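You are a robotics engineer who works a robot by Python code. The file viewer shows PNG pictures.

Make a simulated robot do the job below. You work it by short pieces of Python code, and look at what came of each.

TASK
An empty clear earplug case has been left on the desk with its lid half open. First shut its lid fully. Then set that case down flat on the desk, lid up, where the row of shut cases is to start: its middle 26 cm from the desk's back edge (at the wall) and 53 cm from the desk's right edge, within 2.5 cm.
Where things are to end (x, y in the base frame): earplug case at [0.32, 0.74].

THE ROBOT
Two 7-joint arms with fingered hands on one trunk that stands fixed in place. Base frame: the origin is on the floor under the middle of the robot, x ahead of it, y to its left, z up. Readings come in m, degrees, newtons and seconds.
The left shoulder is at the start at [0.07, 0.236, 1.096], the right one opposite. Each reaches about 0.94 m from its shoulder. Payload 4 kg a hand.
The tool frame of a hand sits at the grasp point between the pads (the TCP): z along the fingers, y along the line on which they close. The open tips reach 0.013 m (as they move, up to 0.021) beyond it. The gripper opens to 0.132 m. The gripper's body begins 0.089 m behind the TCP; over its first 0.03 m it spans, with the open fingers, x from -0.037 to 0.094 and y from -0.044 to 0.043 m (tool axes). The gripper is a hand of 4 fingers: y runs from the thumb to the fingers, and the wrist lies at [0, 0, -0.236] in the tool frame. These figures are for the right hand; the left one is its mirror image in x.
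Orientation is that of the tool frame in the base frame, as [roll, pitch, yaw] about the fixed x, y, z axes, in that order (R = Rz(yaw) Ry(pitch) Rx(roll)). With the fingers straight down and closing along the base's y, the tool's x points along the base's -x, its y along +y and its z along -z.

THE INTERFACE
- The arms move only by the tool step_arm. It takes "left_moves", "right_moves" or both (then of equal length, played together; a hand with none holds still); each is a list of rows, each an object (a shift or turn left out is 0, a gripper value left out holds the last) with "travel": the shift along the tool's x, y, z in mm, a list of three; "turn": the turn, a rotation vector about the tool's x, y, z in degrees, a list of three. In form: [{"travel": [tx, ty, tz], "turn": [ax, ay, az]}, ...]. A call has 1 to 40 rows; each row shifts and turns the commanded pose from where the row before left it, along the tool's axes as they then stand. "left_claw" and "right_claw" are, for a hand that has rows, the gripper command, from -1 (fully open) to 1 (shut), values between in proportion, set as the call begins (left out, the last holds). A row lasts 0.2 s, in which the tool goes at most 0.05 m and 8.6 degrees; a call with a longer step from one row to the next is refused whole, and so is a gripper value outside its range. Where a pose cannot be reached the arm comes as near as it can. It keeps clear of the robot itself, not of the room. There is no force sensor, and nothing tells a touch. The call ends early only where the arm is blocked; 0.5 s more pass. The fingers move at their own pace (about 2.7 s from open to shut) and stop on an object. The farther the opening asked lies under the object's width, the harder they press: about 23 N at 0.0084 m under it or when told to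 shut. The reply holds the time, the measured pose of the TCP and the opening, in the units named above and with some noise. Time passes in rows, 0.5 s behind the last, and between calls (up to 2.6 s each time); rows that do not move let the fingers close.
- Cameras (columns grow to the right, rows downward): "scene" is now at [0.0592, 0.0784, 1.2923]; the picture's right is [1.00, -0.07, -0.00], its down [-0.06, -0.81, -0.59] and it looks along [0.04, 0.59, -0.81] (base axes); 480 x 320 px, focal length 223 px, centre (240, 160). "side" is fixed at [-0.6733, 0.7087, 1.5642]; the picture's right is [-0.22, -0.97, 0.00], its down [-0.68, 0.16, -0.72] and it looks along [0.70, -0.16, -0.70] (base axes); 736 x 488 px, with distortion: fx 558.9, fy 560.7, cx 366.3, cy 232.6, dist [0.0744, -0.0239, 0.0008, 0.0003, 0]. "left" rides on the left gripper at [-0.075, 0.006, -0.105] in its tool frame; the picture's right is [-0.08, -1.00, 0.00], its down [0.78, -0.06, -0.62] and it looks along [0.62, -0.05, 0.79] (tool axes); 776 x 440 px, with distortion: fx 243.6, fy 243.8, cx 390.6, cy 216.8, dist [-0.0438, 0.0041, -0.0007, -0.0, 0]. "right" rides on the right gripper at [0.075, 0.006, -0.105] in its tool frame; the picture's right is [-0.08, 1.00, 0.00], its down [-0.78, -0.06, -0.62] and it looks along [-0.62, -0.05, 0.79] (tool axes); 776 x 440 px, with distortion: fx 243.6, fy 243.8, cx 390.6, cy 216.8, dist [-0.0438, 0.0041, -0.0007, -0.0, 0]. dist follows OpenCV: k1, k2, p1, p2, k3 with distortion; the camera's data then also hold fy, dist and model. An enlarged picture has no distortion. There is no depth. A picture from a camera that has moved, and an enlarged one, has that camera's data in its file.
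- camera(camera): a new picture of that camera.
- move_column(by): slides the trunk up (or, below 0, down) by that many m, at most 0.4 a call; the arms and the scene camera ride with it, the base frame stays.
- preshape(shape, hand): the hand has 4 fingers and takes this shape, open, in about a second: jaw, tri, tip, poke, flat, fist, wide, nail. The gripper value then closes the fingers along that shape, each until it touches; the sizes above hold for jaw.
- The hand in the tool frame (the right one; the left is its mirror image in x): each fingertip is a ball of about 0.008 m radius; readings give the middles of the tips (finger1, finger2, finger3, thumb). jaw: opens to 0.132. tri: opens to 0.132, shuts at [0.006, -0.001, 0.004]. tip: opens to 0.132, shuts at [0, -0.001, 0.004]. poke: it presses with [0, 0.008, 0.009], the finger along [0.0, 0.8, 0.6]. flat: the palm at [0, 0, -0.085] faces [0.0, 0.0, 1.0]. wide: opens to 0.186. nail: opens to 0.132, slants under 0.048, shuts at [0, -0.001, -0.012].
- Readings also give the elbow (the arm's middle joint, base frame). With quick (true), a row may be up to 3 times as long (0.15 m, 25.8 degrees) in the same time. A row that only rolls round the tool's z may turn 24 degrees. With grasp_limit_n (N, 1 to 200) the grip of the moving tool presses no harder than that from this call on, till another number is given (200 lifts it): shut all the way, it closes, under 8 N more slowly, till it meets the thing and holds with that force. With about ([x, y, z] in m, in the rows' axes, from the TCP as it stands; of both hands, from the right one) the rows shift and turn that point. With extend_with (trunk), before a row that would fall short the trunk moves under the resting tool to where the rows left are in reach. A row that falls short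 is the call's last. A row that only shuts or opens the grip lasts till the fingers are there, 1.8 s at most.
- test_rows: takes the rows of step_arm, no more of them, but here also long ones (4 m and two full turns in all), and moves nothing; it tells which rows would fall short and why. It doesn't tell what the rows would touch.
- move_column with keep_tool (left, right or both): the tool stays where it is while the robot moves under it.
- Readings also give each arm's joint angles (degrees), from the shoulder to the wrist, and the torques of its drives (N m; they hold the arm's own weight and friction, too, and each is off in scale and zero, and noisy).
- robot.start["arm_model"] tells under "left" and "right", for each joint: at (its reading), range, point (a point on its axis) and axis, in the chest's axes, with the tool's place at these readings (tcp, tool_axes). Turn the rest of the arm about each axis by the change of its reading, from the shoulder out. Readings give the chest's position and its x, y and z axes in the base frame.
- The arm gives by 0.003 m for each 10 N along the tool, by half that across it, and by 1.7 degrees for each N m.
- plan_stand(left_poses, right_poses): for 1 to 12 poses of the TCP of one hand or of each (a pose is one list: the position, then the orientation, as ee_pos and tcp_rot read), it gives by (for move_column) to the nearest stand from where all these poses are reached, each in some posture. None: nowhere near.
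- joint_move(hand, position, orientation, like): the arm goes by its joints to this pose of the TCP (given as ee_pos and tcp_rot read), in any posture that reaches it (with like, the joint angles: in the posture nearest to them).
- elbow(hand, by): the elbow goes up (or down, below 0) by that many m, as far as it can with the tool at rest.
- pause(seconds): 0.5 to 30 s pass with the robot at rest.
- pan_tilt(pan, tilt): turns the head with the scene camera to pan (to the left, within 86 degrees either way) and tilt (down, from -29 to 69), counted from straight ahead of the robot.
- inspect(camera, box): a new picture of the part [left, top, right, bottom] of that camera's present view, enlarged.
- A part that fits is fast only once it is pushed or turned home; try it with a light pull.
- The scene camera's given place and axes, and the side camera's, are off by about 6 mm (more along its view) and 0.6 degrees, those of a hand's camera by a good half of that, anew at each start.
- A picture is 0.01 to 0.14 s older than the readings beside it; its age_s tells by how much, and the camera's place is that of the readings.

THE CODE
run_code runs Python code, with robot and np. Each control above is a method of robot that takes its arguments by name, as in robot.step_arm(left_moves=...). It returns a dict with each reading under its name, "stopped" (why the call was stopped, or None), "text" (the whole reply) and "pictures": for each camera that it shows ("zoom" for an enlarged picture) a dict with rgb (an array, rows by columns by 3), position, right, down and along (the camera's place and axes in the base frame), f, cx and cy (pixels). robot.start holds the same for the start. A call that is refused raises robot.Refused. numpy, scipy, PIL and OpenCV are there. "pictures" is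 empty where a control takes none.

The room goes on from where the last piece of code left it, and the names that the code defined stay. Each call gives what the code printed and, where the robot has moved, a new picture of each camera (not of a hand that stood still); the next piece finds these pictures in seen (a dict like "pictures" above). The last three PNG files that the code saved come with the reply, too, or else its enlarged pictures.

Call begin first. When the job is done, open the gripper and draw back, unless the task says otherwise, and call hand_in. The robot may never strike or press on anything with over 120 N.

Request:
begin()

```text
The code runs in /workdir/runs/start0.
time: 0.0
left_ee_pos: [0.3771, 0.3969, 1.0141]
left_tcp_rot: [-179.8, 0.0, 179.9]
left_gripper_width: 0.1316
left_shape: jaw
left_fingertips: [[-0.0231, 0.0742, 0.0046], [-0.0007, 0.0739, 0.0052], [0.0226, 0.0742, 0.0045], [-0.0001, -0.0763, 0.0034]]
left_joint angles: [3.5, 135.0, 10.9, 122.4, -72.3, 44.3, -137.2]
left_joint torques: [7.1, 10.38, 8.59, -2.55, 0.02, -0.09, 0.01]
left_elbow: [0.0876, 0.4777, 1.3496]
right_ee_pos: [0.5594, 0.0022, 0.9613]
right_tcp_rot: [-180.0, -0.1, 179.9]
right_gripper_width: 0.132
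right_shape: jaw
right_fingertips: [[0.0233, 0.0743, 0.0052], [-0.0005, 0.0733, 0.0054], [-0.0233, 0.0742, 0.0055], [-0.0001, -0.0749, 0.0039]]
right_joint angles: [121.8, 3.3, -108.2, 74.7, -83.7, 34.6, 68.2]
right_joint torques: [15.59, 2.42, 6.07, -5.38, -0.07, 0.05, 0.02]
right_elbow: [0.3708, -0.2282, 1.2723]
trunk travel left (down, up): [-0.575, 0.365]
chest position: [0.0025, 0.0018, 1.0956]
chest axes: [[1.0, 0.0, -0.003], [0.0, 1.0, -0.0015], [0.003, 0.0015, 1.0]]
head pan, tilt: [85.9, 53.9]
at 0 s; pictures: scene, right, left, side
```

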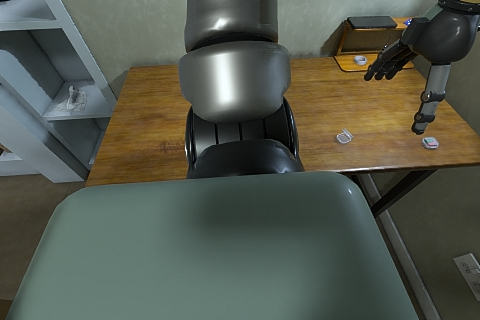

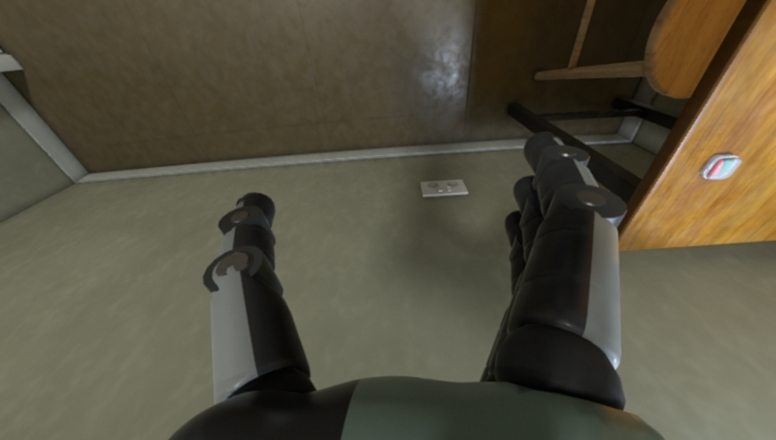

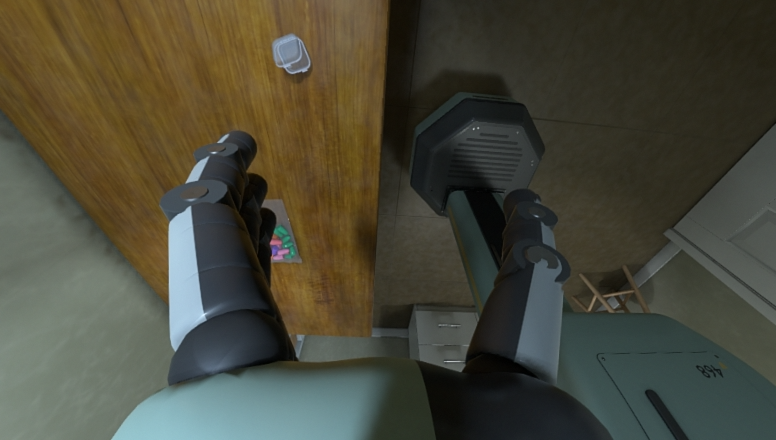

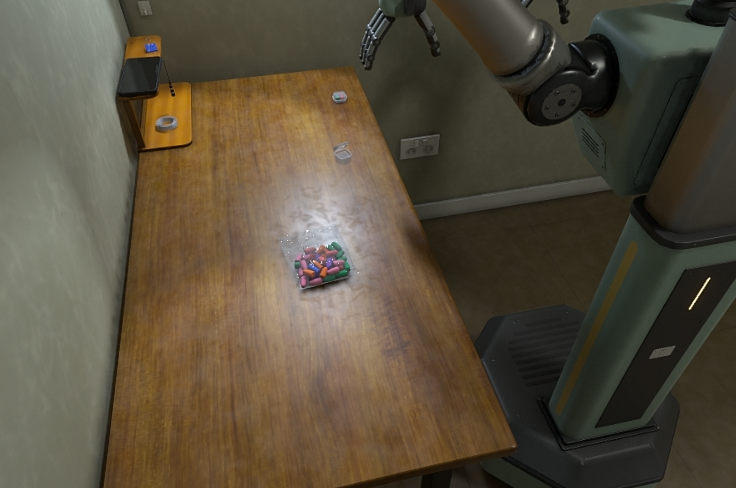

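```python
import json
s=robot.start
for k,v in s.items():
    if k not in('pictures','text'): print(k, v)
for k,p in s['pictures'].items():
    print(k,{a:(b if a!='rgb' else b.shape) for a,b in p.items()})
r=robot.inspect(camera='left',box=[250,15,340,95])
print(r['text'])
r2=robot.inspect(camera='side',box=[310,125,380,180])
r3=robot.inspect(camera='scene',box=[315,115,375,155])
```

```text
stopped None
time 0.0
left_ee_pos [0.3771, 0.3969, 1.0141]
left_tcp_rot [-179.8, 0.0, 179.9]
left_gripper_width 0.1316
left_shape jaw
left_fingertips [[-0.0231, 0.0742, 0.0046], [-0.0007, 0.0739, 0.0052], [0.0226, 0.0742, 0.0045], [-0.0001, -0.0763, 0.0034]]
left_joint angles [3.5, 135.0, 10.9, 122.4, -72.3, 44.3, -137.2]
left_joint torques [7.1, 10.38, 8.59, -2.55, 0.02, -0.09, 0.01]
left_elbow [0.0876, 0.4777, 1.3496]
right_ee_pos [0.5594, 0.0022, 0.9613]
right_tcp_rot [-180.0, -0.1, 179.9]
right_gripper_width 0.132
right_shape jaw
right_fingertips [[0.0233, 0.0743, 0.0052], [-0.0005, 0.0733, 0.0054], [-0.0233, 0.0742, 0.0055], [-0.0001, -0.0749, 0.0039]]
right_joint angles [121.8, 3.3, -108.2, 74.7, -83.7, 34.6, 68.2]
right_joint torques [15.59, 2.42, 6.07, -5.38, -0.07, 0.05, 0.02]
right_elbow [0.3708, -0.2282, 1.2723]
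trunk travel left (down, up) [-0.575, 0.365]
chest position [0.0025, 0.0018, 1.0956]
chest axes [[1.0, 0.0, -0.003], [0.0, 1.0, -0.0015], [0.003, 0.0015, 1.0]]
head pan, tilt [85.9, 53.9]
arm_model {'left': {'at': [3.5, 135.04, 10.9, 122.42, -72.35, 44.3, -137.19], 'range': [[-66.0, 170.0], [-23.0, 147.0], [-147.0, 147.0], [2.0, 144.0], [-84.0, 84.0], [-115.0, 115.0], [-172.0, 172.0]], 'point': [[0.0667, 0.1606, 0.0007], [0.0667, 0.2338, 0.0008], [0.062, 0.3073, 0.0745], [0.0815, 0.4747, 0.2526], [0.3332, 0.3534, 0.2148], [0.3707, 0.3938, 0.1589], [0.371, 0.3939, 0.1039]], 'axis': [[0.0, -1.0, -0.0015], [0.9979, -0.0001, 0.064], [0.0453, -0.7055, -0.7072], [0.2331, 0.6959, -0.6793], [-0.4826, -0.5237, -0.702], [-0.7338, 0.6793, -0.0023], [-0.0051, -0.0021, 1.0]], 'slides': [False, False, False, False, False, False, False], 'tcp': [0.3719, 0.3943, -0.0774], 'tool_axes': [[-1.0, -0.0003, -0.0051], [-0.0003, 1.0, 0.0021], [0.0051, 0.0021, -1.0]]}, 'right': {'at': [121.79, 3.27, -108.19, 74.71, -83.66, 34.65, 68.24], 'range': [[-66.0, 170.0], [-23.0, 147.0], [-147.0, 147.0], [2.0, 144.0], [-84.0, 84.0], [-115.0, 115.0], [-172.0, 172.0]], 'point': [[0.0667, -0.164, 0.0002], [0.0667, -0.2372, 0.0001], [0.155, -0.2432, 0.0552], [0.3676, -0.2275, 0.1763], [0.5112, 0.015, 0.1698], [0.5529, -0.0014, 0.1054], [0.5532, -0.0013, 0.0504]], 'axis': [[0.0, -1.0, -0.0015], [0.5293, 0.0013, -0.8484], [0.8471, -0.0579, 0.5283], [-0.4877, 0.3104, 0.816], [0.7614, -0.306, 0.5715], [0.3706, 0.9288, 0.0035], [0.0047, 0.0019, -1.0]], 'slides': [False, False, False, False, False, False, False], 'tcp': [0.554, -0.0009, -0.1309], 'tool_axes': [[-1.0, -0.0001, -0.0047], [-0.0001, 1.0, 0.0019], [0.0047, 0.0019, -1.0]]}}
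scene {'position': array([0.0592, 0.0784, 1.2923]), 'right': array([ 0.9975, -0.0707, -0.0029]), 'down': array([-0.0589, -0.8071, -0.5875]), 'along': array([ 0.0392,  0.5862, -0.8092]), 'f': 223.4, 'cx': 240.0, 'cy': 160.0, 'age_s': 0.038, 'rgb': (320, 480, 3)}
right {'position': array([0.4856, 0.0079, 1.0654]), 'right': array([ 7.610e-02,  9.971e-01, -8.000e-04]), 'down': array([ 0.786 , -0.0596,  0.6154]), 'along': array([ 0.6136, -0.0474, -0.7882]), 'f': 243.6, 'cx': 390.6, 'cy': 216.8, 'fy': 243.8, 'dist': array([-0.0438,  0.0041, -0.0007, -0.    ,  0.    ]), 'model': 'radial', 'age_s': 0.028, 'rgb': (440, 776, 3)}
left {'position': array([0.4516, 0.4037, 1.119 ]), 'right': array([ 0.0784, -0.997 ,  0.0014]), 'down': array([-0.7847, -0.0608,  0.6168]), 'along': array([-0.6149, -0.0494, -0.7872]), 'f': 243.6, 'cx': 390.6, 'cy': 216.8, 'fy': 243.8, 'dist': array([-0.0438,  0.0041, -0.0007, -0.    ,  0.    ]), 'model': 'radial', 'age_s': 0.047, 'rgb': (440, 776, 3)}
side {'position': array([-0.6733,  0.7087,  1.5642]), 'right': array([-0.2232, -0.9748,  0.    ]), 'down': array([-0.6788,  0.1554, -0.7177]), 'along': array([ 0.6996, -0.1602, -0.6963]), 'f': 558.9, 'cx': 366.3, 'cy': 232.6, 'fy': 560.7, 'dist': array([ 0.0744, -0.0239,  0.0008,  0.0003,  0.    ]), 'model': 'radial', 'age_s': 0.024, 'rgb': (488, 736, 3)}
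5.07 times; it has an f, cx and cy of its own
at 0 s; pictures: 002_zoom.png, 003_zoom.png, 004_zoom.png
```

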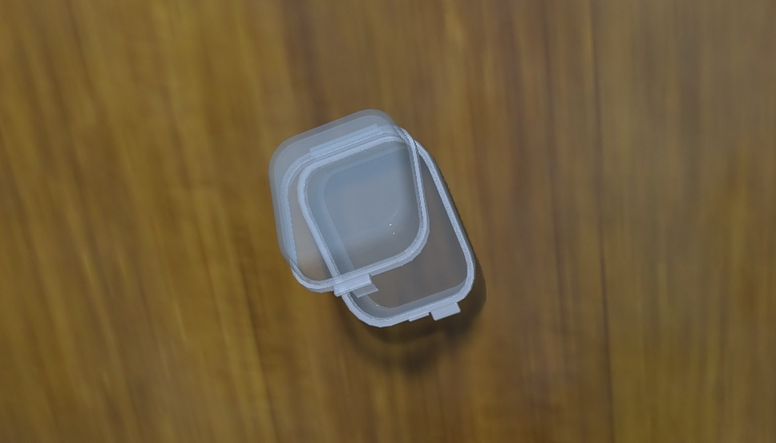

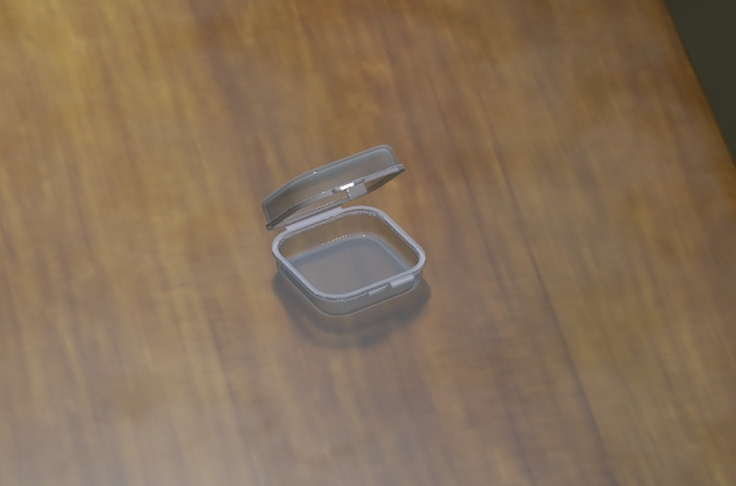

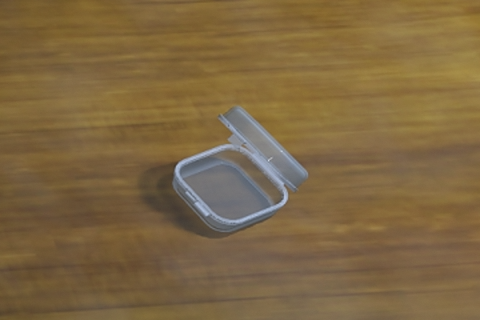

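```python
import cv2
from PIL import Image
from scipy.spatial.transform import Rotation as Rot
def ray(p,u,v):
    fy=p.get('fy',p['f'])
    if 'dist' in p and p['dist'] is not None:
        K=np.array([[p['f'],0,p['cx']],[0,fy,p['cy']],[0,0,1.]])
        x,y=cv2.undistortPoints(np.array([[[u,v]]],float),K,np.array(p['dist'],float))[0,0]
    else:
        x,y=(u-p['cx'])/p['f'],(v-p['cy'])/fy
    d=np.array(p['along'])+x*np.array(p['right'])+y*np.array(p['down'])
    return np.array(p['position']),d/np.linalg.norm(d)
def onz(p,u,v,z):
    o,d=ray(p,u,v); return o+d*(z-o[2])/d[2]
def tri(obs):
    A=np.zeros((3,3));b=np.zeros(3);rs=[]
    for p,u,v in obs:
        o,d=ray(p,u,v);M=np.eye(3)-np.outer(d,d);A+=M;b+=M@o;rs.append((o,M))
    X=np.linalg.solve(A,b)
    return X,[round(float(np.linalg.norm(M@(X-o))),4) for o,M in rs]
def proj(p,X):
    d=np.array(X)-p['position']
    c=np.array([d@p['right'],d@p['down'],d@p['along']])
    fy=p.get('fy',p['f'])
    K=np.array([[p['f'],0,p['cx']],[0,fy,p['cy']],[0,0,1.]])
    dist=np.array(p['dist'],float) if p.get('dist') is not None else np.zeros(5)
    return cv2.projectPoints(c[None],np.zeros(3),np.zeros(3),K,dist)[0][0,0]
np.set_printoptions(precision=4,suppress=True)
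ZL=r['pictures']['zoom'];ZS=r2['pictures']['zoom'];ZC=r3['pictures']['zoom']
for p in(ZL,ZS,ZC): print({a:b for a,b in p.items() if a!='rgb'})
print('base tab',tri([(ZL,446,311),(ZS,402,281),(ZC,203,209)]))
print('lid tab',tri([(ZL,352,284),(ZS,350,184),(ZC,225,122)]))
print('hinge',tri([(ZL,348,143),(ZS,314,218),(ZC,262,163)]))
P=s['pictures']
print('other case',tri([(P['side'],339.5,97),(P['scene'],430,143),(P['right'],720,166)]))
print('desk corner', tri([(P['side'],516,447),(P['scene'],86,184),(P['left'],372,337)]))
```

```text
{'position': array([0.4516, 0.4037, 1.119 ]), 'right': array([ 0.0784, -0.997 ,  0.0014]), 'down': array([-0.7847, -0.0608,  0.6168]), 'along': array([-0.6149, -0.0494, -0.7872]), 'f': 1235.1, 'cx': 889.8, 'cy': 1066.4, 'age_s': 0.047}
{'position': array([-0.6733,  0.7087,  1.5642]), 'right': array([-0.2232, -0.9748,  0.    ]), 'down': array([-0.6788,  0.1554, -0.7177]), 'along': array([ 0.6996, -0.1602, -0.6963]), 'f': 4977.4, 'cx': 557.3, 'cy': 952.6, 'age_s': 0.024}
{'position': array([0.0592, 0.0784, 1.2923]), 'right': array([ 0.9975, -0.0707, -0.0029]), 'down': array([-0.0589, -0.8071, -0.5875]), 'along': array([ 0.0392,  0.5862, -0.8092]), 'f': 1786.9, 'cx': -600.0, 'cy': 360.0, 'age_s': 0.038}
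base tab (array([0.4003, 0.509 , 0.7617]), [0.0015, 0.0041, 0.003])
lid tab (array([0.4054, 0.5225, 0.792 ]), [0.0041, 0.0049, 0.0059])
hinge (array([0.4312, 0.5274, 0.7637]), [0.0026, 0.0043, 0.0041])
other case (array([0.6673, 0.478 , 0.7633]), [0.002, 0.0053, 0.0034])
desk corner (array([-0.3455,  0.4082,  0.7484]), [0.0036, 0.0108, 0.0092])
at 0 s; pictures: none, as the robot has not moved
```

```python
last=dict(s)
def upd(r):
    global last
    for k,v in r.items():
        if k not in('pictures',): last[k]=v
    return r
def RM(rpy): return Rot.from_euler('xyz',rpy,degrees=True).as_matrix()
def RPY(R): return Rot.from_matrix(R).as_euler('xyz',degrees=True)
def pose(h='left'): return np.array(last[h+'_ee_pos']),RM(last[h+'_tcp_rot'])
def rows_between(p0,R0,p1,R1,step=0.03,ang=6,n=None):
    rv=Rot.from_matrix(R0.T@R1).as_rotvec()
    if n is None: n=int(max(1,np.ceil(np.linalg.norm(p1-p0)/step),np.ceil(np.degrees(np.linalg.norm(rv))/ang)))
    rows=[];R=R0.copy()
    dR=Rot.from_rotvec(rv/n).as_matrix()
    for i in range(n):
        t=R.T@((p1-p0)/n)*1000
        rows.append({'travel':[float(x) for x in t],'turn':[float(x) for x in np.degrees(rv/n)]})
        R=R@dR
    return rows
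def show(h='left'):
    print('t',last['time'],'stopped',last.get('stopped'),h,last[h+'_ee_pos'],last[h+'_tcp_rot'],'w',last[h+'_gripper_width'],'\n  q',last[h+'_joint angles'],'tau',last[h+'_joint torques'],'elbow',last[h+'_elbow'])
def goto(p,R=None,h='left',step=0.03,ang=6,test=False,**kw):
    p0,R0=pose(h)
    if R is None: R=R0
    rows=rows_between(p0,R0,np.array(p,float),R,step,ang)
    if test:
        r=robot.test_rows(**{h+'_moves':rows}); print(r['text']); return r
    for i in range(0,len(rows),40):
        r=upd(robot.step_arm(**{h+'_moves':rows[i:i+40]},**kw))
        if r['stopped']: break
    show(h); return r
def Rdown(yaw): # yaw=0: tool x=-X, y=+Y
    return RM([180,0,180+yaw])
goto([0.43,0.52,0.90],Rdown(0),test=True)
r=goto([0.43,0.52,0.90],Rdown(0))
print(r['text'])
```

```text
every row is in reach
left fingertips at the last pose, as now bent (base frame): [[0.452, 0.594, 0.897], [0.429, 0.594, 0.897], [0.406, 0.594, 0.897], [0.43, 0.444, 0.897]]
t 1.7 stopped None left [0.4324, 0.5228, 0.8981] [-179.8, -0.2, 180.0] w 0.1316 
  q [-12.5, 127.9, -1.9, 104.6, -63.1, 31.4, -154.1] tau [10.84, 13.45, 9.45, -1.6, -0.01, -0.1, -0.01] elbow [0.1481, 0.5106, 1.2981]
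time: 1.7
left_ee_pos: [0.4324, 0.5228, 0.8981]
left_tcp_rot: [-179.8, -0.2, 180.0]
left_gripper_width: 0.1316
left_shape: jaw
left_fingertips: [[-0.0231, 0.0742, 0.0046], [-0.0007, 0.0739, 0.0052], [0.0226, 0.0742, 0.0045], [-0.0001, -0.0763, 0.0034]]
left_joint angles: [-12.5, 127.9, -1.9, 104.6, -63.1, 31.4, -154.1]
left_joint torques: [10.84, 13.45, 9.45, -1.6, -0.01, -0.1, -0.01]
left_elbow: [0.1481, 0.5106, 1.2981]
right_ee_pos: [0.5597, 0.0025, 0.9614]
right_tcp_rot: [-180.0, -0.1, 179.9]
right_gripper_width: 0.132
right_shape: jaw
right_fingertips: [[0.0233, 0.0743, 0.0052], [-0.0005, 0.0733, 0.0054], [-0.0233, 0.0742, 0.0055], [-0.0001, -0.0749, 0.0039]]
right_joint angles: [121.8, 3.3, -108.2, 74.7, -83.7, 34.7, 68.2]
right_joint torques: [16.2, 2.78, 6.55, -5.03, -0.14, 0.06, 0.06]
right_elbow: [0.3708, -0.2282, 1.2723]
left joints allow a turn about the tool's z of: [20.0, -330.0]
trunk travel left (down, up): [-0.575, 0.365]
chest position: [0.0035, 0.003, 1.0944]
chest axes: [[1.0, 0.0, -0.0035], [0.0, 1.0, -0.0022], [0.0035, 0.0022, 1.0]]
head pan, tilt: [85.9, 53.9]
at 2 s; pictures: scene, left, side
```

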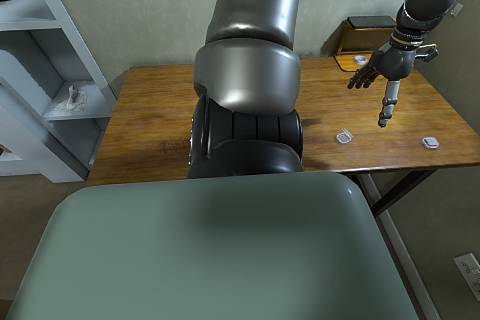

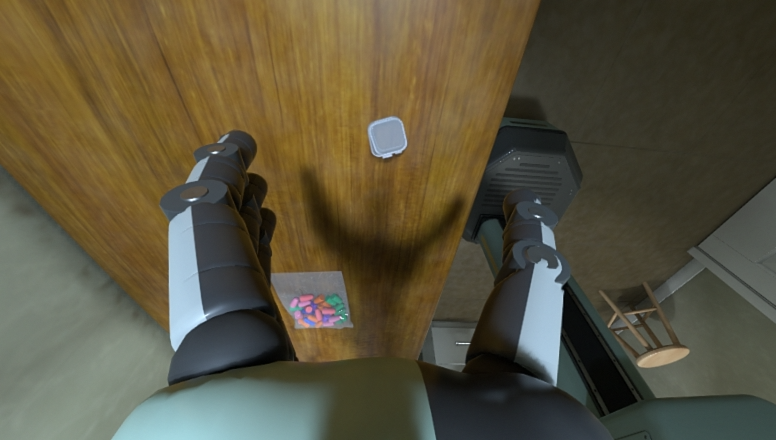

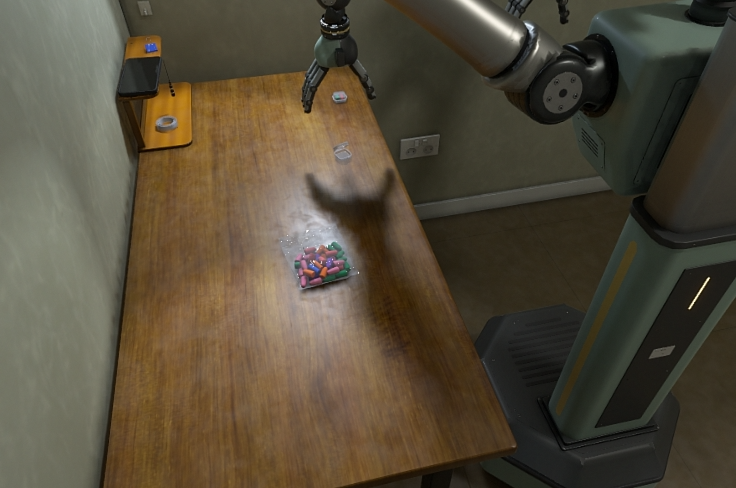

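```python
def zoom_at(X,cam='left',half=35,p=None):
    if p is None: p=robot.camera(camera=cam)['pictures'][cam]
    u,v=proj(p,X)
    H,W=p['rgb'].shape[:2]
    hw=half*W/H
    box=[int(max(0,u-hw)),int(max(0,v-half)),int(min(W,u+hw)),int(min(H,v+half))]
    return robot.inspect(camera=cam,box=box)['pictures']['zoom']
C=np.array([0.417,0.52,0.765])
A1=zoom_at(C,half=37)
goto([0.36,0.60,0.90],Rdown(0))
A2=zoom_at(C,half=42)
goto([0.36,0.44,0.90],Rdown(0))
A3=zoom_at(C,half=42)
for i,a in enumerate((A1,A2,A3)): Image.fromarray(a['rgb']).save(f'a{i+1}.png')
```

```text
t 3.8 stopped None left [0.3586, 0.5986, 0.9036] [179.8, -0.2, 179.9] w 0.1316 
  q [5.5, 126.4, -22.8, 104.1, -65.2, 30.8, -168.1] tau [6.79, 16.99, 9.91, -1.68, -0.04, 0.02, -0.01] elbow [0.0829, 0.519, 1.2944]
t 5.4 stopped None left [0.3619, 0.4361, 0.9005] [179.6, 0.3, 180.0] w 0.1316 
  q [3.4, 125.0, -4.0, 129.0, -66.4, 25.9, -137.6] tau [7.21, 12.41, 9.13, -1.49, -0.03, 0.02, 0.0] elbow [0.0896, 0.5197, 1.2964]
at 5 s; pictures: scene, left, side, a1.png, a2.png, a3.png
```

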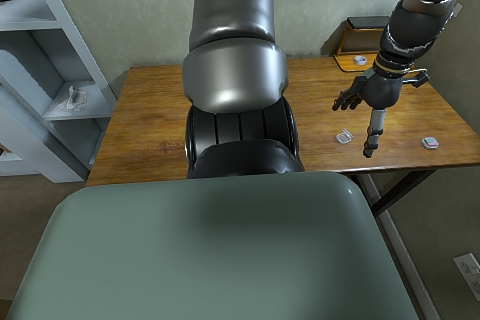

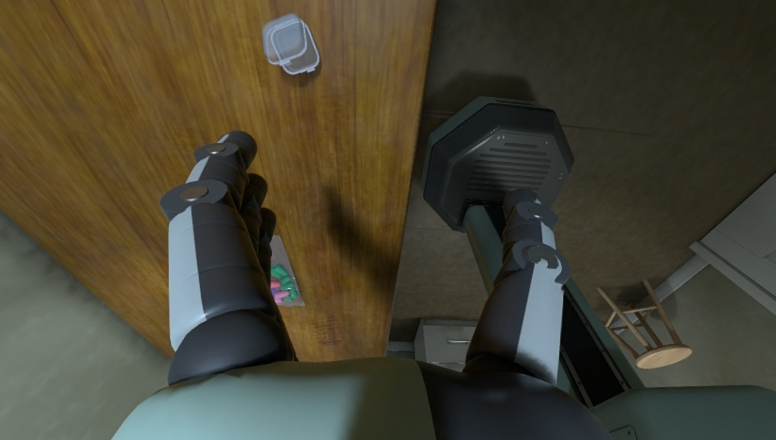

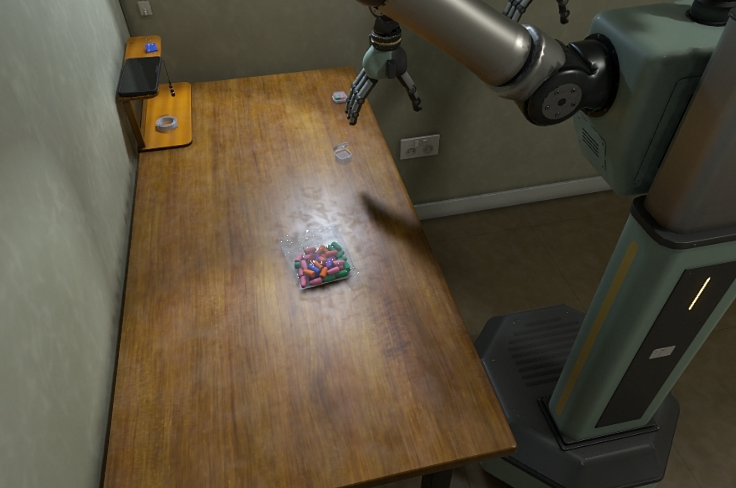

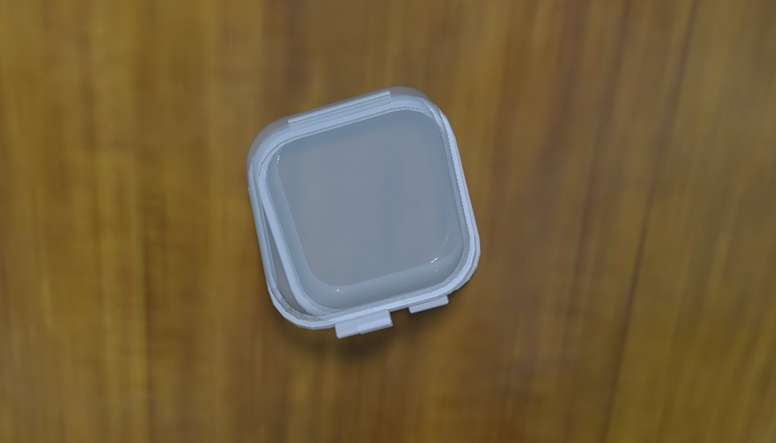

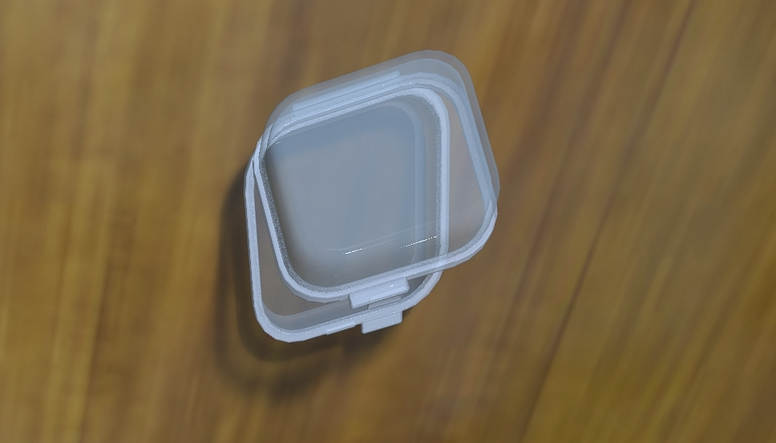

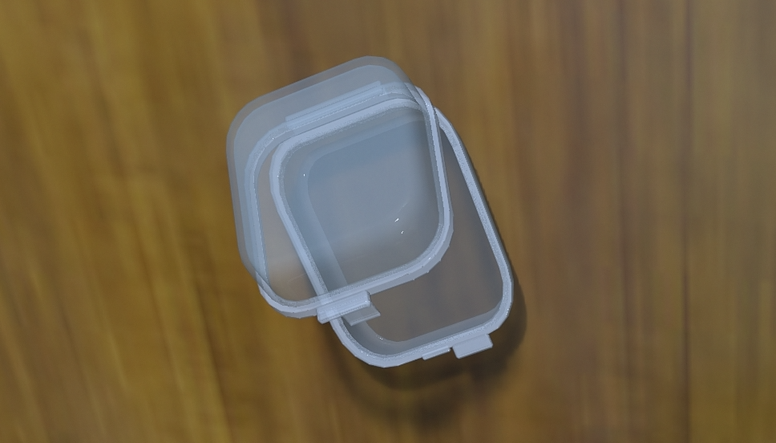

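```python
print('hinge L',tri([(A1,288,121),(A2,293,106),(A3,286,119)]))
print('hinge R',tri([(A1,390,92),(A2,399,72),(A3,381,82)]))
print('base tab outer R',tri([(A1,448,303),(A2,402,322),(A3,493,346)]))
print('base tab outer L',tri([(A1,411,313),(A2,364,333),(A3,458,358)]))
print('lid tab outer L',tri([(A1,338,337),(A2,353,308),(A3,320,322)]))
r=upd(robot.pause(seconds=1.0)); show()
print(last['chest position'],last['chest axes'])
```

```text
hinge L (array([0.4317, 0.5384, 0.7597]), [0.0007, 0.0016, 0.001])
hinge R (array([0.4376, 0.5219, 0.7595]), [0.0007, 0.0015, 0.0009])
base tab outer R (array([0.4014, 0.5083, 0.7582]), [0.0007, 0.0015, 0.0009])
base tab outer L (array([0.399 , 0.5149, 0.7584]), [0.0007, 0.0016, 0.0009])
lid tab outer L (array([0.4063, 0.5281, 0.7866]), [0.0006, 0.0015, 0.0009])
t 6.4 stopped None left [0.3621, 0.4366, 0.9006] [179.8, 0.4, 180.0] w 0.1316 
  q [3.6, 125.0, -4.1, 128.9, -66.3, 26.0, -137.8] tau [7.14, 12.56, 9.55, -1.5, 0.05, -0.03, -0.02] elbow [0.0872, 0.5201, 1.2945]
[0.0024, 0.0017, 1.0956] [[1.0, 0.0, -0.003], [0.0, 1.0, -0.0017], [0.003, 0.0017, 1.0]]
at 6 s; pictures: scene, side
```

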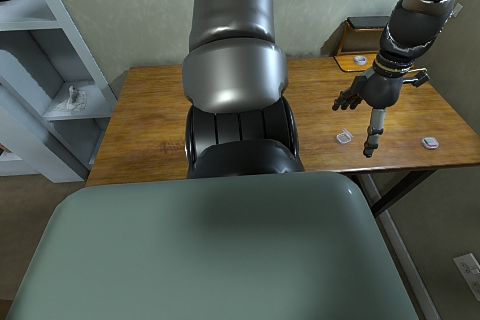

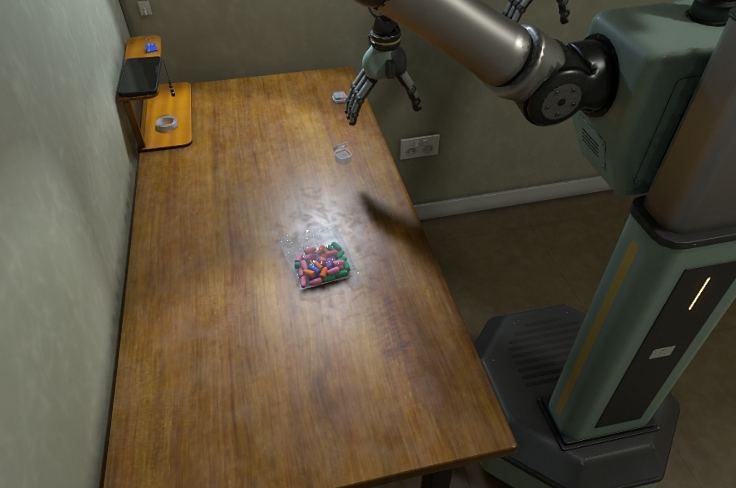

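```python
# desk height from wood grain, between two close views
def warp_plane(p,z,x0,x1,y0,y1,res=0.0002):
    xs=np.arange(x0,x1,res);ys=np.arange(y0,y1,res)
    X,Y=np.meshgrid(xs,ys[::-1])
    D=np.stack([X,Y,np.full_like(X,z)],-1)-p['position']
    c=np.stack([D@p['right'],D@p['down'],D@p['along']],-1)
    x=c[...,0]/c[...,2];y=c[...,1]/c[...,2]
    if p.get('dist') is not None:
        k1,k2,p1,p2,k3=p['dist'];r2=x*x+y*y;f=1+k1*r2+k2*r2*r2+k3*r2**3
        x,y=x*f+2*p1*x*y+p2*(r2+2*x*x),y*f+p1*(r2+2*y*y)+2*p2*x*y
    u=p['f']*x+p['cx'];v=p.get('fy',p['f'])*y+p['cy']
    return cv2.remap(np.ascontiguousarray(p['rgb']),u.astype('f4'),v.astype('f4'),cv2.INTER_LINEAR)
for z in np.arange(0.742,0.756,0.001):
    ims=[warp_plane(a,z,0.40,0.44,0.46,0.49).astype(float).mean(-1) for a in (A1,A2,A3)]
    ims=[i-cv2.GaussianBlur(i,(0,0),8) for i in ims]
    cc=np.corrcoef([i[10:-10,10:-10].ravel() for i in ims])
    print(round(z,4),cc[0,1].round(2),cc[0,2].round(2),cc[1,2].round(2))
zd=0.749
for n,pts in (('side',[(516,447),(352,67),(190,82),(104,486),(138,160),(420,220)]),('scene',[(86,184),(130,67),(478,165),(415,68),(330,57)]),('left',[(372,337),(389,5),(380,170)]),('right',[(621,250),(775,242),(745,3)])):
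    for u,v in pts: print(n,(u,v),onz(P[n],u,v,zd))
```

```text
0.742 -0.22 -0.06 -0.06
0.743 -0.06 -0.15 -0.01
0.744 0.18 -0.24 -0.03
0.745 0.47 -0.31 -0.17
0.746 0.7 -0.32 -0.33
0.747 0.78 -0.25 -0.29
0.748 0.64 -0.04 0.2
0.749 0.37 0.32 0.76
0.75 0.07 0.69 0.52
0.751 -0.16 0.9 -0.12
0.752 -0.28 0.79 -0.33
0.753 -0.31 0.43 -0.27
0.754 -0.31 0.04 -0.12
0.755 -0.27 -0.23 -0.02
0.756 -0.22 -0.33 0.0
side (516, 447) [-0.3484  0.4061  0.749 ]
side (352, 67) [0.8457 0.4048 0.749 ]
side (190, 82) [0.8579 0.8742 0.749 ]
side (104, 486) [-0.2681  0.9938  0.749 ]
side (138, 160) [0.5091 0.9965 0.749 ]
side (420, 220) [0.1578 0.4003 0.749 ]
scene (86, 184) [-0.3495  0.4206  0.749 ]
scene (130, 67) [-0.3531  1.0016  0.749 ]
scene (478, 165) [0.7836 0.4028 0.749 ]
scene (415, 68) [0.8651 0.9018 0.749 ]
scene (330, 57) [0.5307 1.0148 0.749 ]
left (372, 337) [-0.3296  0.4016  0.749 ]
left (389, 5) [0.4759 0.407  0.749 ]
left (380, 170) [0.2606 0.406  0.749 ]
right (621, 250) [0.8468 0.4257 0.749 ]
right (775, 242) [0.855 0.751 0.749]
right (745, 3) [0.479  0.3786 0.749 ]
at 6 s; pictures: none, as the robot has not moved
```

```python
goto([0.42,0.53,0.90],Rdown(110),test=True)
az=np.radians(72)
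zt=np.array([np.cos(az),np.sin(az),0]);xt=np.array([np.sin(az),-np.cos(az),0]);Robs=np.stack([xt,np.cross(zt,xt),zt],1)
print(RPY(Robs))
goto([0.49,0.30,0.82],Robs,h='right',test=True)
print(robot.plan_stand(right_poses=[[0.485,0.345,0.79]+[float(x) for x in RPY(Robs)]])['text'])
r=goto([0.42,0.53,0.90],Rdown(110),ang=8)
r=upd(robot.preshape(shape='poke',hand='left'));print(r['text'])
```

```text
every row is in reach
left fingertips at the last pose, as now bent (base frame): [[0.339, 0.528, 0.894], [0.347, 0.507, 0.894], [0.355, 0.485, 0.894], [0.488, 0.559, 0.895]]
[-90.   0. -18.]
right hand would fall short: row 21 (row 21: the arm would meet the robot's body; short by 0.011 m and 6.0 degrees; another posture of the arm reaches the last pose; with extend_with the robot looks for a place from which the rows are in reach)
right fingertips at the last pose, as now bent (base frame): [[0.512, 0.296, 0.746], [0.491, 0.303, 0.746], [0.469, 0.31, 0.746], [0.49, 0.302, 0.895]]
by: -0.1
t 9.6 stopped None left [0.4157, 0.5319, 0.8994] [179.9, 0.1, -69.6] w 0.1316 
  q [-7.9, 123.7, -2.7, 105.8, -68.6, 28.5, -46.7] tau [8.62, 15.24, 10.43, -1.79, 0.03, 0.13, -0.04] elbow [0.1268, 0.5249, 1.2816]
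time: 11.2
left_ee_pos: [0.4158, 0.5316, 0.8997]
left_tcp_rot: [179.9, 0.2, -69.9]
left_gripper_width: 0.0
left_shape: poke
left_fingertips: [[-0.0233, 0.01, -0.0314], [0.0003, 0.0089, -0.0315], [0.0228, 0.0102, -0.0306], [-0.0004, 0.0019, 0.0049]]
left_joint angles: [-7.9, 123.8, -2.7, 105.8, -68.6, 28.5, -46.9]
left_joint torques: [9.32, 15.1, 10.42, -1.6, 0.05, -0.04, 0.0]
left_elbow: [0.1265, 0.5241, 1.283]
right_ee_pos: [0.5596, 0.0024, 0.9615]
right_tcp_rot: [-180.0, -0.1, 179.9]
right_gripper_width: 0.132
right_shape: jaw
right_fingertips: [[0.0233, 0.0743, 0.0052], [-0.0005, 0.0733, 0.0054], [-0.0233, 0.0742, 0.0055], [-0.0001, -0.0749, 0.0039]]
right_joint angles: [121.8, 3.3, -108.2, 74.7, -83.7, 34.7, 68.2]
right_joint torques: [15.88, 2.42, 5.98, -5.43, -0.09, 0.08, 0.01]
right_elbow: [0.3697, -0.2264, 1.2707]
trunk travel left (down, up): [-0.575, 0.365]
chest position: [0.0027, 0.0028, 1.096]
chest axes: [[1.0, 0.0, -0.0032], [0.0, 1.0, -0.002], [0.0032, 0.002, 1.0]]
head pan, tilt: [85.9, 53.9]
at 11 s; pictures: scene, left, side
```

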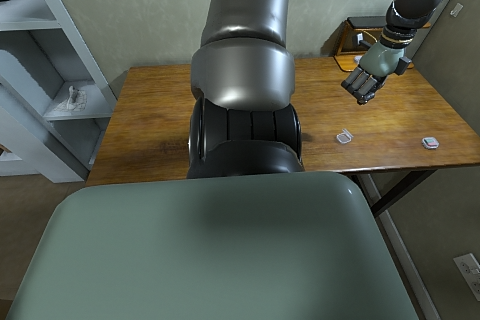

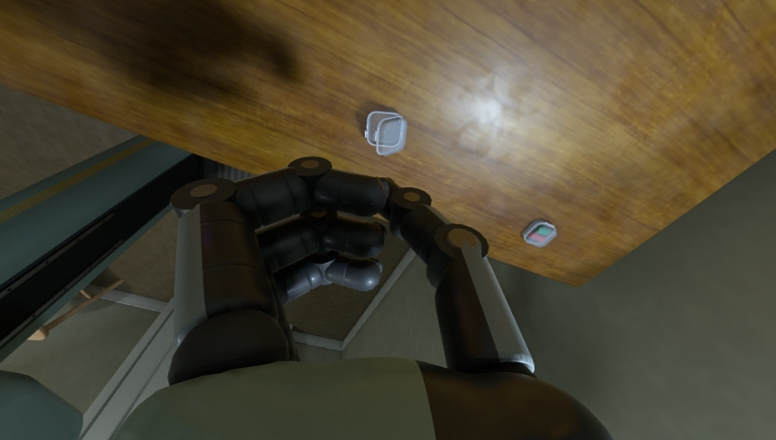

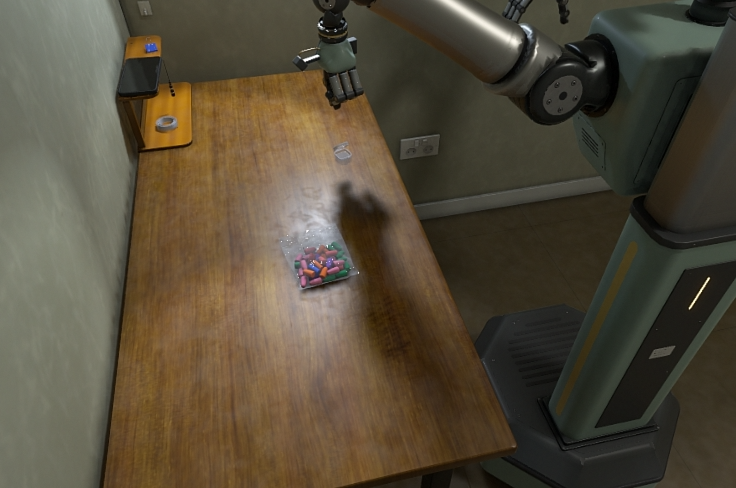

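```python
def Rview(azd,pit,roll=0):
    az=np.radians(azd);pi_=np.radians(pit)
    zt=np.array([np.cos(az)*np.cos(pi_),np.sin(az)*np.cos(pi_),-np.sin(pi_)]);xt=np.array([np.sin(az),-np.cos(az),0])
    return np.stack([xt,np.cross(zt,xt),zt],1)@Rot.from_euler('z',roll,degrees=True).as_matrix()
for azd,pit,p in ((72,0,[0.485,0.345,0.79]),(72,20,[0.485,0.34,0.77]),(72,35,[0.485,0.33,0.76]),(60,20,[0.50,0.33,0.77]),(85,25,[0.46,0.33,0.77])):
    R=Rview(azd,pit)
    print(azd,pit,'cam',np.array(p)+R@[0.075,0.006,-0.105], robot.plan_stand(right_poses=[p+[float(x) for x in RPY(R)]])['text'])
    goto(p,R,h='right',test=True)
```

```text
72 0 cam [0.5239 0.222  0.784 ] by: -0.1
right hand would fall short: row 20 (row 20: the arm would meet the robot's body; short by 0.006 m and 3.0 degrees; another posture of the arm reaches the last pose; with extend_with the robot looks for a place from which the rows are in reach)
right fingertips at the last pose, as now bent (base frame): [[0.507, 0.341, 0.716], [0.485, 0.348, 0.716], [0.463, 0.355, 0.716], [0.485, 0.347, 0.865]]
72 20 cam [0.5252 0.221  0.8003] by: 0.0
every row is in reach
right fingertips at the last pose, as now bent (base frame): [[0.5, 0.312, 0.699], [0.478, 0.319, 0.698], [0.456, 0.326, 0.698], [0.493, 0.366, 0.839]]
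72 35 cam [0.5287 0.2217 0.8153] by: 0.0
every row is in reach
right fingertips at the last pose, as now bent (base frame): [[0.493, 0.285, 0.697], [0.471, 0.292, 0.697], [0.45, 0.299, 0.696], [0.497, 0.372, 0.819]]
60 20 cam [0.5146 0.2053 0.8003] by: 0.0
every row is in reach
right fingertips at the last pose, as now bent (base frame): [[0.508, 0.299, 0.699], [0.488, 0.311, 0.699], [0.468, 0.322, 0.699], [0.513, 0.354, 0.839]]
85 25 cam [0.5262 0.2261 0.8089] by: 0.0
every row is in reach
right fingertips at the last pose, as now bent (base frame): [[0.48, 0.3, 0.701], [0.457, 0.302, 0.701], [0.434, 0.304, 0.701], [0.462, 0.364, 0.836]]
at 11 s; pictures: scene, side
```

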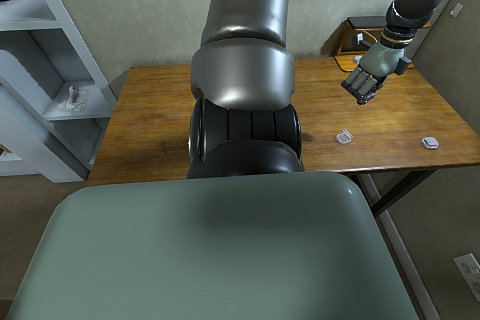

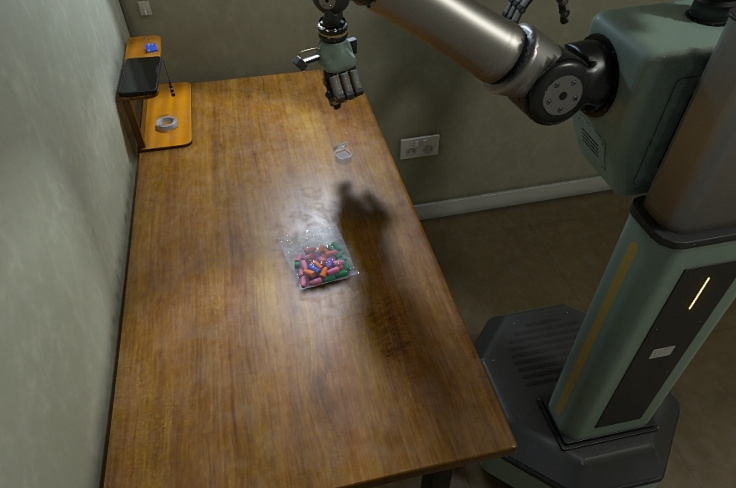

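```python
Robs=Rview(72,20)
r=goto([0.485,0.34,0.77],Robs,h='right',step=0.025,ang=5)
B1=zoom_at(C+[0,0,0.01],'right',half=37)
```

```text
t 19.1 stopped None right [0.4826, 0.3382, 0.7706] [-110.1, 0.0, -18.1] w 0.132 
  q [84.9, -6.1, -127.2, 86.6, 16.7, -21.2, -85.5] tau [14.53, -0.3, 7.96, 0.38, 1.22, -0.16, 0.01] elbow [0.4095, -0.1714, 1.0502]
at 19 s; pictures: scene, right, side, 038_zoom.png
```

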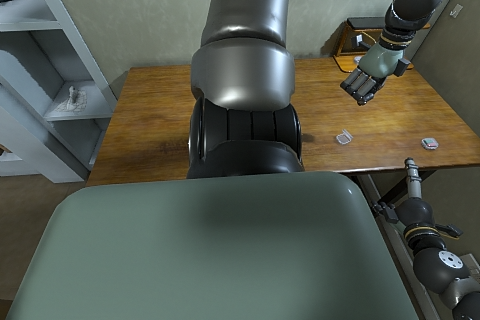

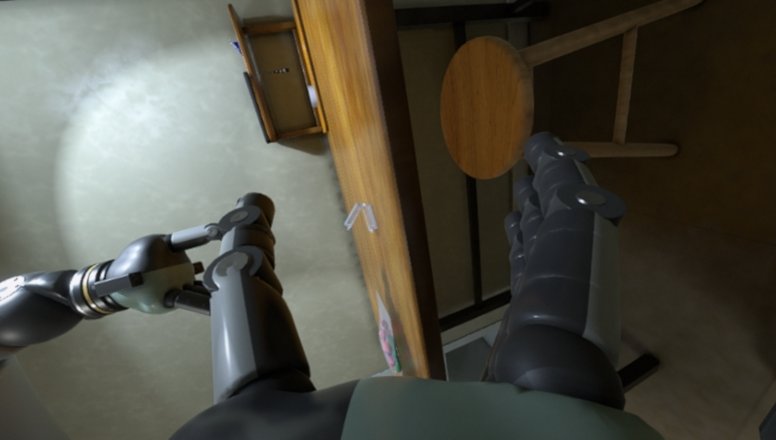

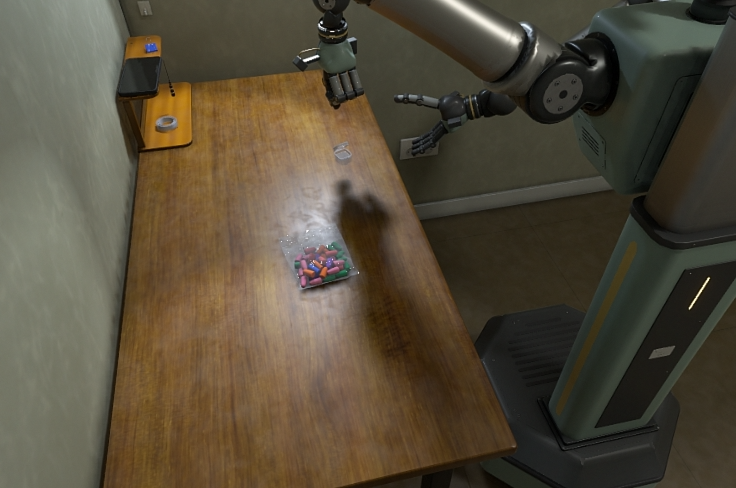

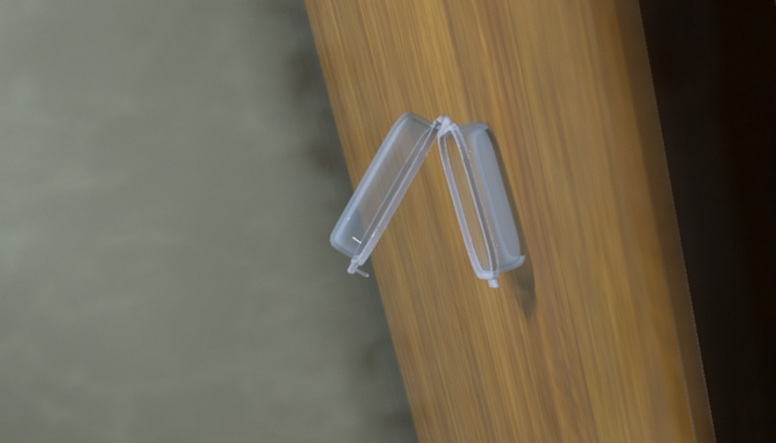

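```python
Hh=np.array([0.4347,0.530,0.7596]);yawc=19.7
bv=np.array([np.cos(np.radians(yawc)),np.sin(np.radians(yawc)),0]);av=np.array([-bv[1],bv[0],0]);ez=np.array([0,0,1.])
def warp(p,O,e1,e2,r1,r2,res=0.0001,grid=True,gstep=10):
    a=np.arange(r1[0],r1[1],res);b=np.arange(r2[1],r2[0],-res)
    A,B=np.meshgrid(a,b)
    D=O+A[...,None]*e1+B[...,None]*e2-p['position']
    c=np.stack([D@p['right'],D@p['down'],D@p['along']],-1)
    x=c[...,0]/c[...,2];y=c[...,1]/c[...,2]
    if p.get('dist') is not None:
        k1,k2,p1,p2,k3=p['dist'];rr=x*x+y*y;f=1+k1*rr+k2*rr*rr+k3*rr**3
        x,y=x*f+2*p1*x*y+p2*(rr+2*x*x),y*f+p1*(rr+2*y*y)+2*p2*x*y
    u=p['f']*x+p['cx'];v=p.get('fy',p['f'])*y+p['cy']
    im=cv2.remap(np.ascontiguousarray(p['rgb']),u.astype('f4'),v.astype('f4'),cv2.INTER_CUBIC)
    if grid:
        ov=im.copy()
        for g in range(int(np.ceil(r1[0]*1000/gstep))*gstep,int(r1[1]*1000)+1,gstep):
            X=int(round((g/1000-r1[0])/res));cv2.line(ov,(X,0),(X,im.shape[0]),(0,255,0),1);cv2.putText(im,str(g),(X+2,12),0,0.45,(255,255,0),1);cv2.putText(ov,str(g),(X+2,12),0,0.45,(255,255,0),1)
        for g in range(int(np.ceil(r2[0]*1000/gstep))*gstep,int(r2[1]*1000)+1,gstep):
            Y=int(round((r2[1]-g/1000)/res));cv2.line(ov,(0,Y),(im.shape[1],Y),(0,255,0),1);cv2.putText(im,str(g),(2,Y-2),0,0.45,(255,255,0),1);cv2.putText(ov,str(g),(2,Y-2),0,0.45,(255,255,0),1)
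        im=cv2.addWeighted(im,0.75,ov,0.25,0)
    return im
def tipw(h='left',i=3):
    p,R=pose(h);return p+R@np.array(last[h+'_fingertips'][i])
def incase(X): d=X-Hh; return np.array([d@bv,d@av,d[2]])*1000
def profile(name,zc=0.015,half=40):
    z=zoom_at(Hh-0.018*bv+zc*ez,'right',half=half)
    im=warp(z,Hh,bv,ez,(-0.06,0.025),(-0.02,0.065))
    t=incase(tipw());cv2.circle(im,(int((t[0]+60)*10),int((65-t[2])*10)),80,(255,0,0),1)
    Image.fromarray(im).save(name);return z
TIP=np.array([0,0.002,0.005])
Rp=Rdown(90+yawc)
def tcp_for(bm,zm,am=0): return Hh+bv*bm/1000+av*am/1000+ez*zm/1000-Rp@TIP
goto(tcp_for(-11,55),Rp,step=0.015)
print(incase(tipw()))
z=profile('p.png',0.025,45)
Image.fromarray(warp(A1,Hh,bv,av,(-0.06,0.025),(-0.03,0.03))).save('top.png')
zs=zoom_at(C+[0,0,0.02],'side',half=42);Image.fromarray(zs['rgb']).save('s.png')
```

```text
t 20.8 stopped None left [0.4293, 0.5278, 0.817] [179.9, 0.2, -69.9] w 0.0 
  q [-20.9, 119.9, 0.0, 105.2, -60.2, 20.6, -43.4] tau [10.79, 14.04, 10.21, -0.6, -0.1, -0.08, 0.0] elbow [0.1584, 0.5374, 1.2513]
[-5.8345  0.1612 53.9014]
at 21 s; pictures: scene, left, side, p.png, top.png, s.png
```

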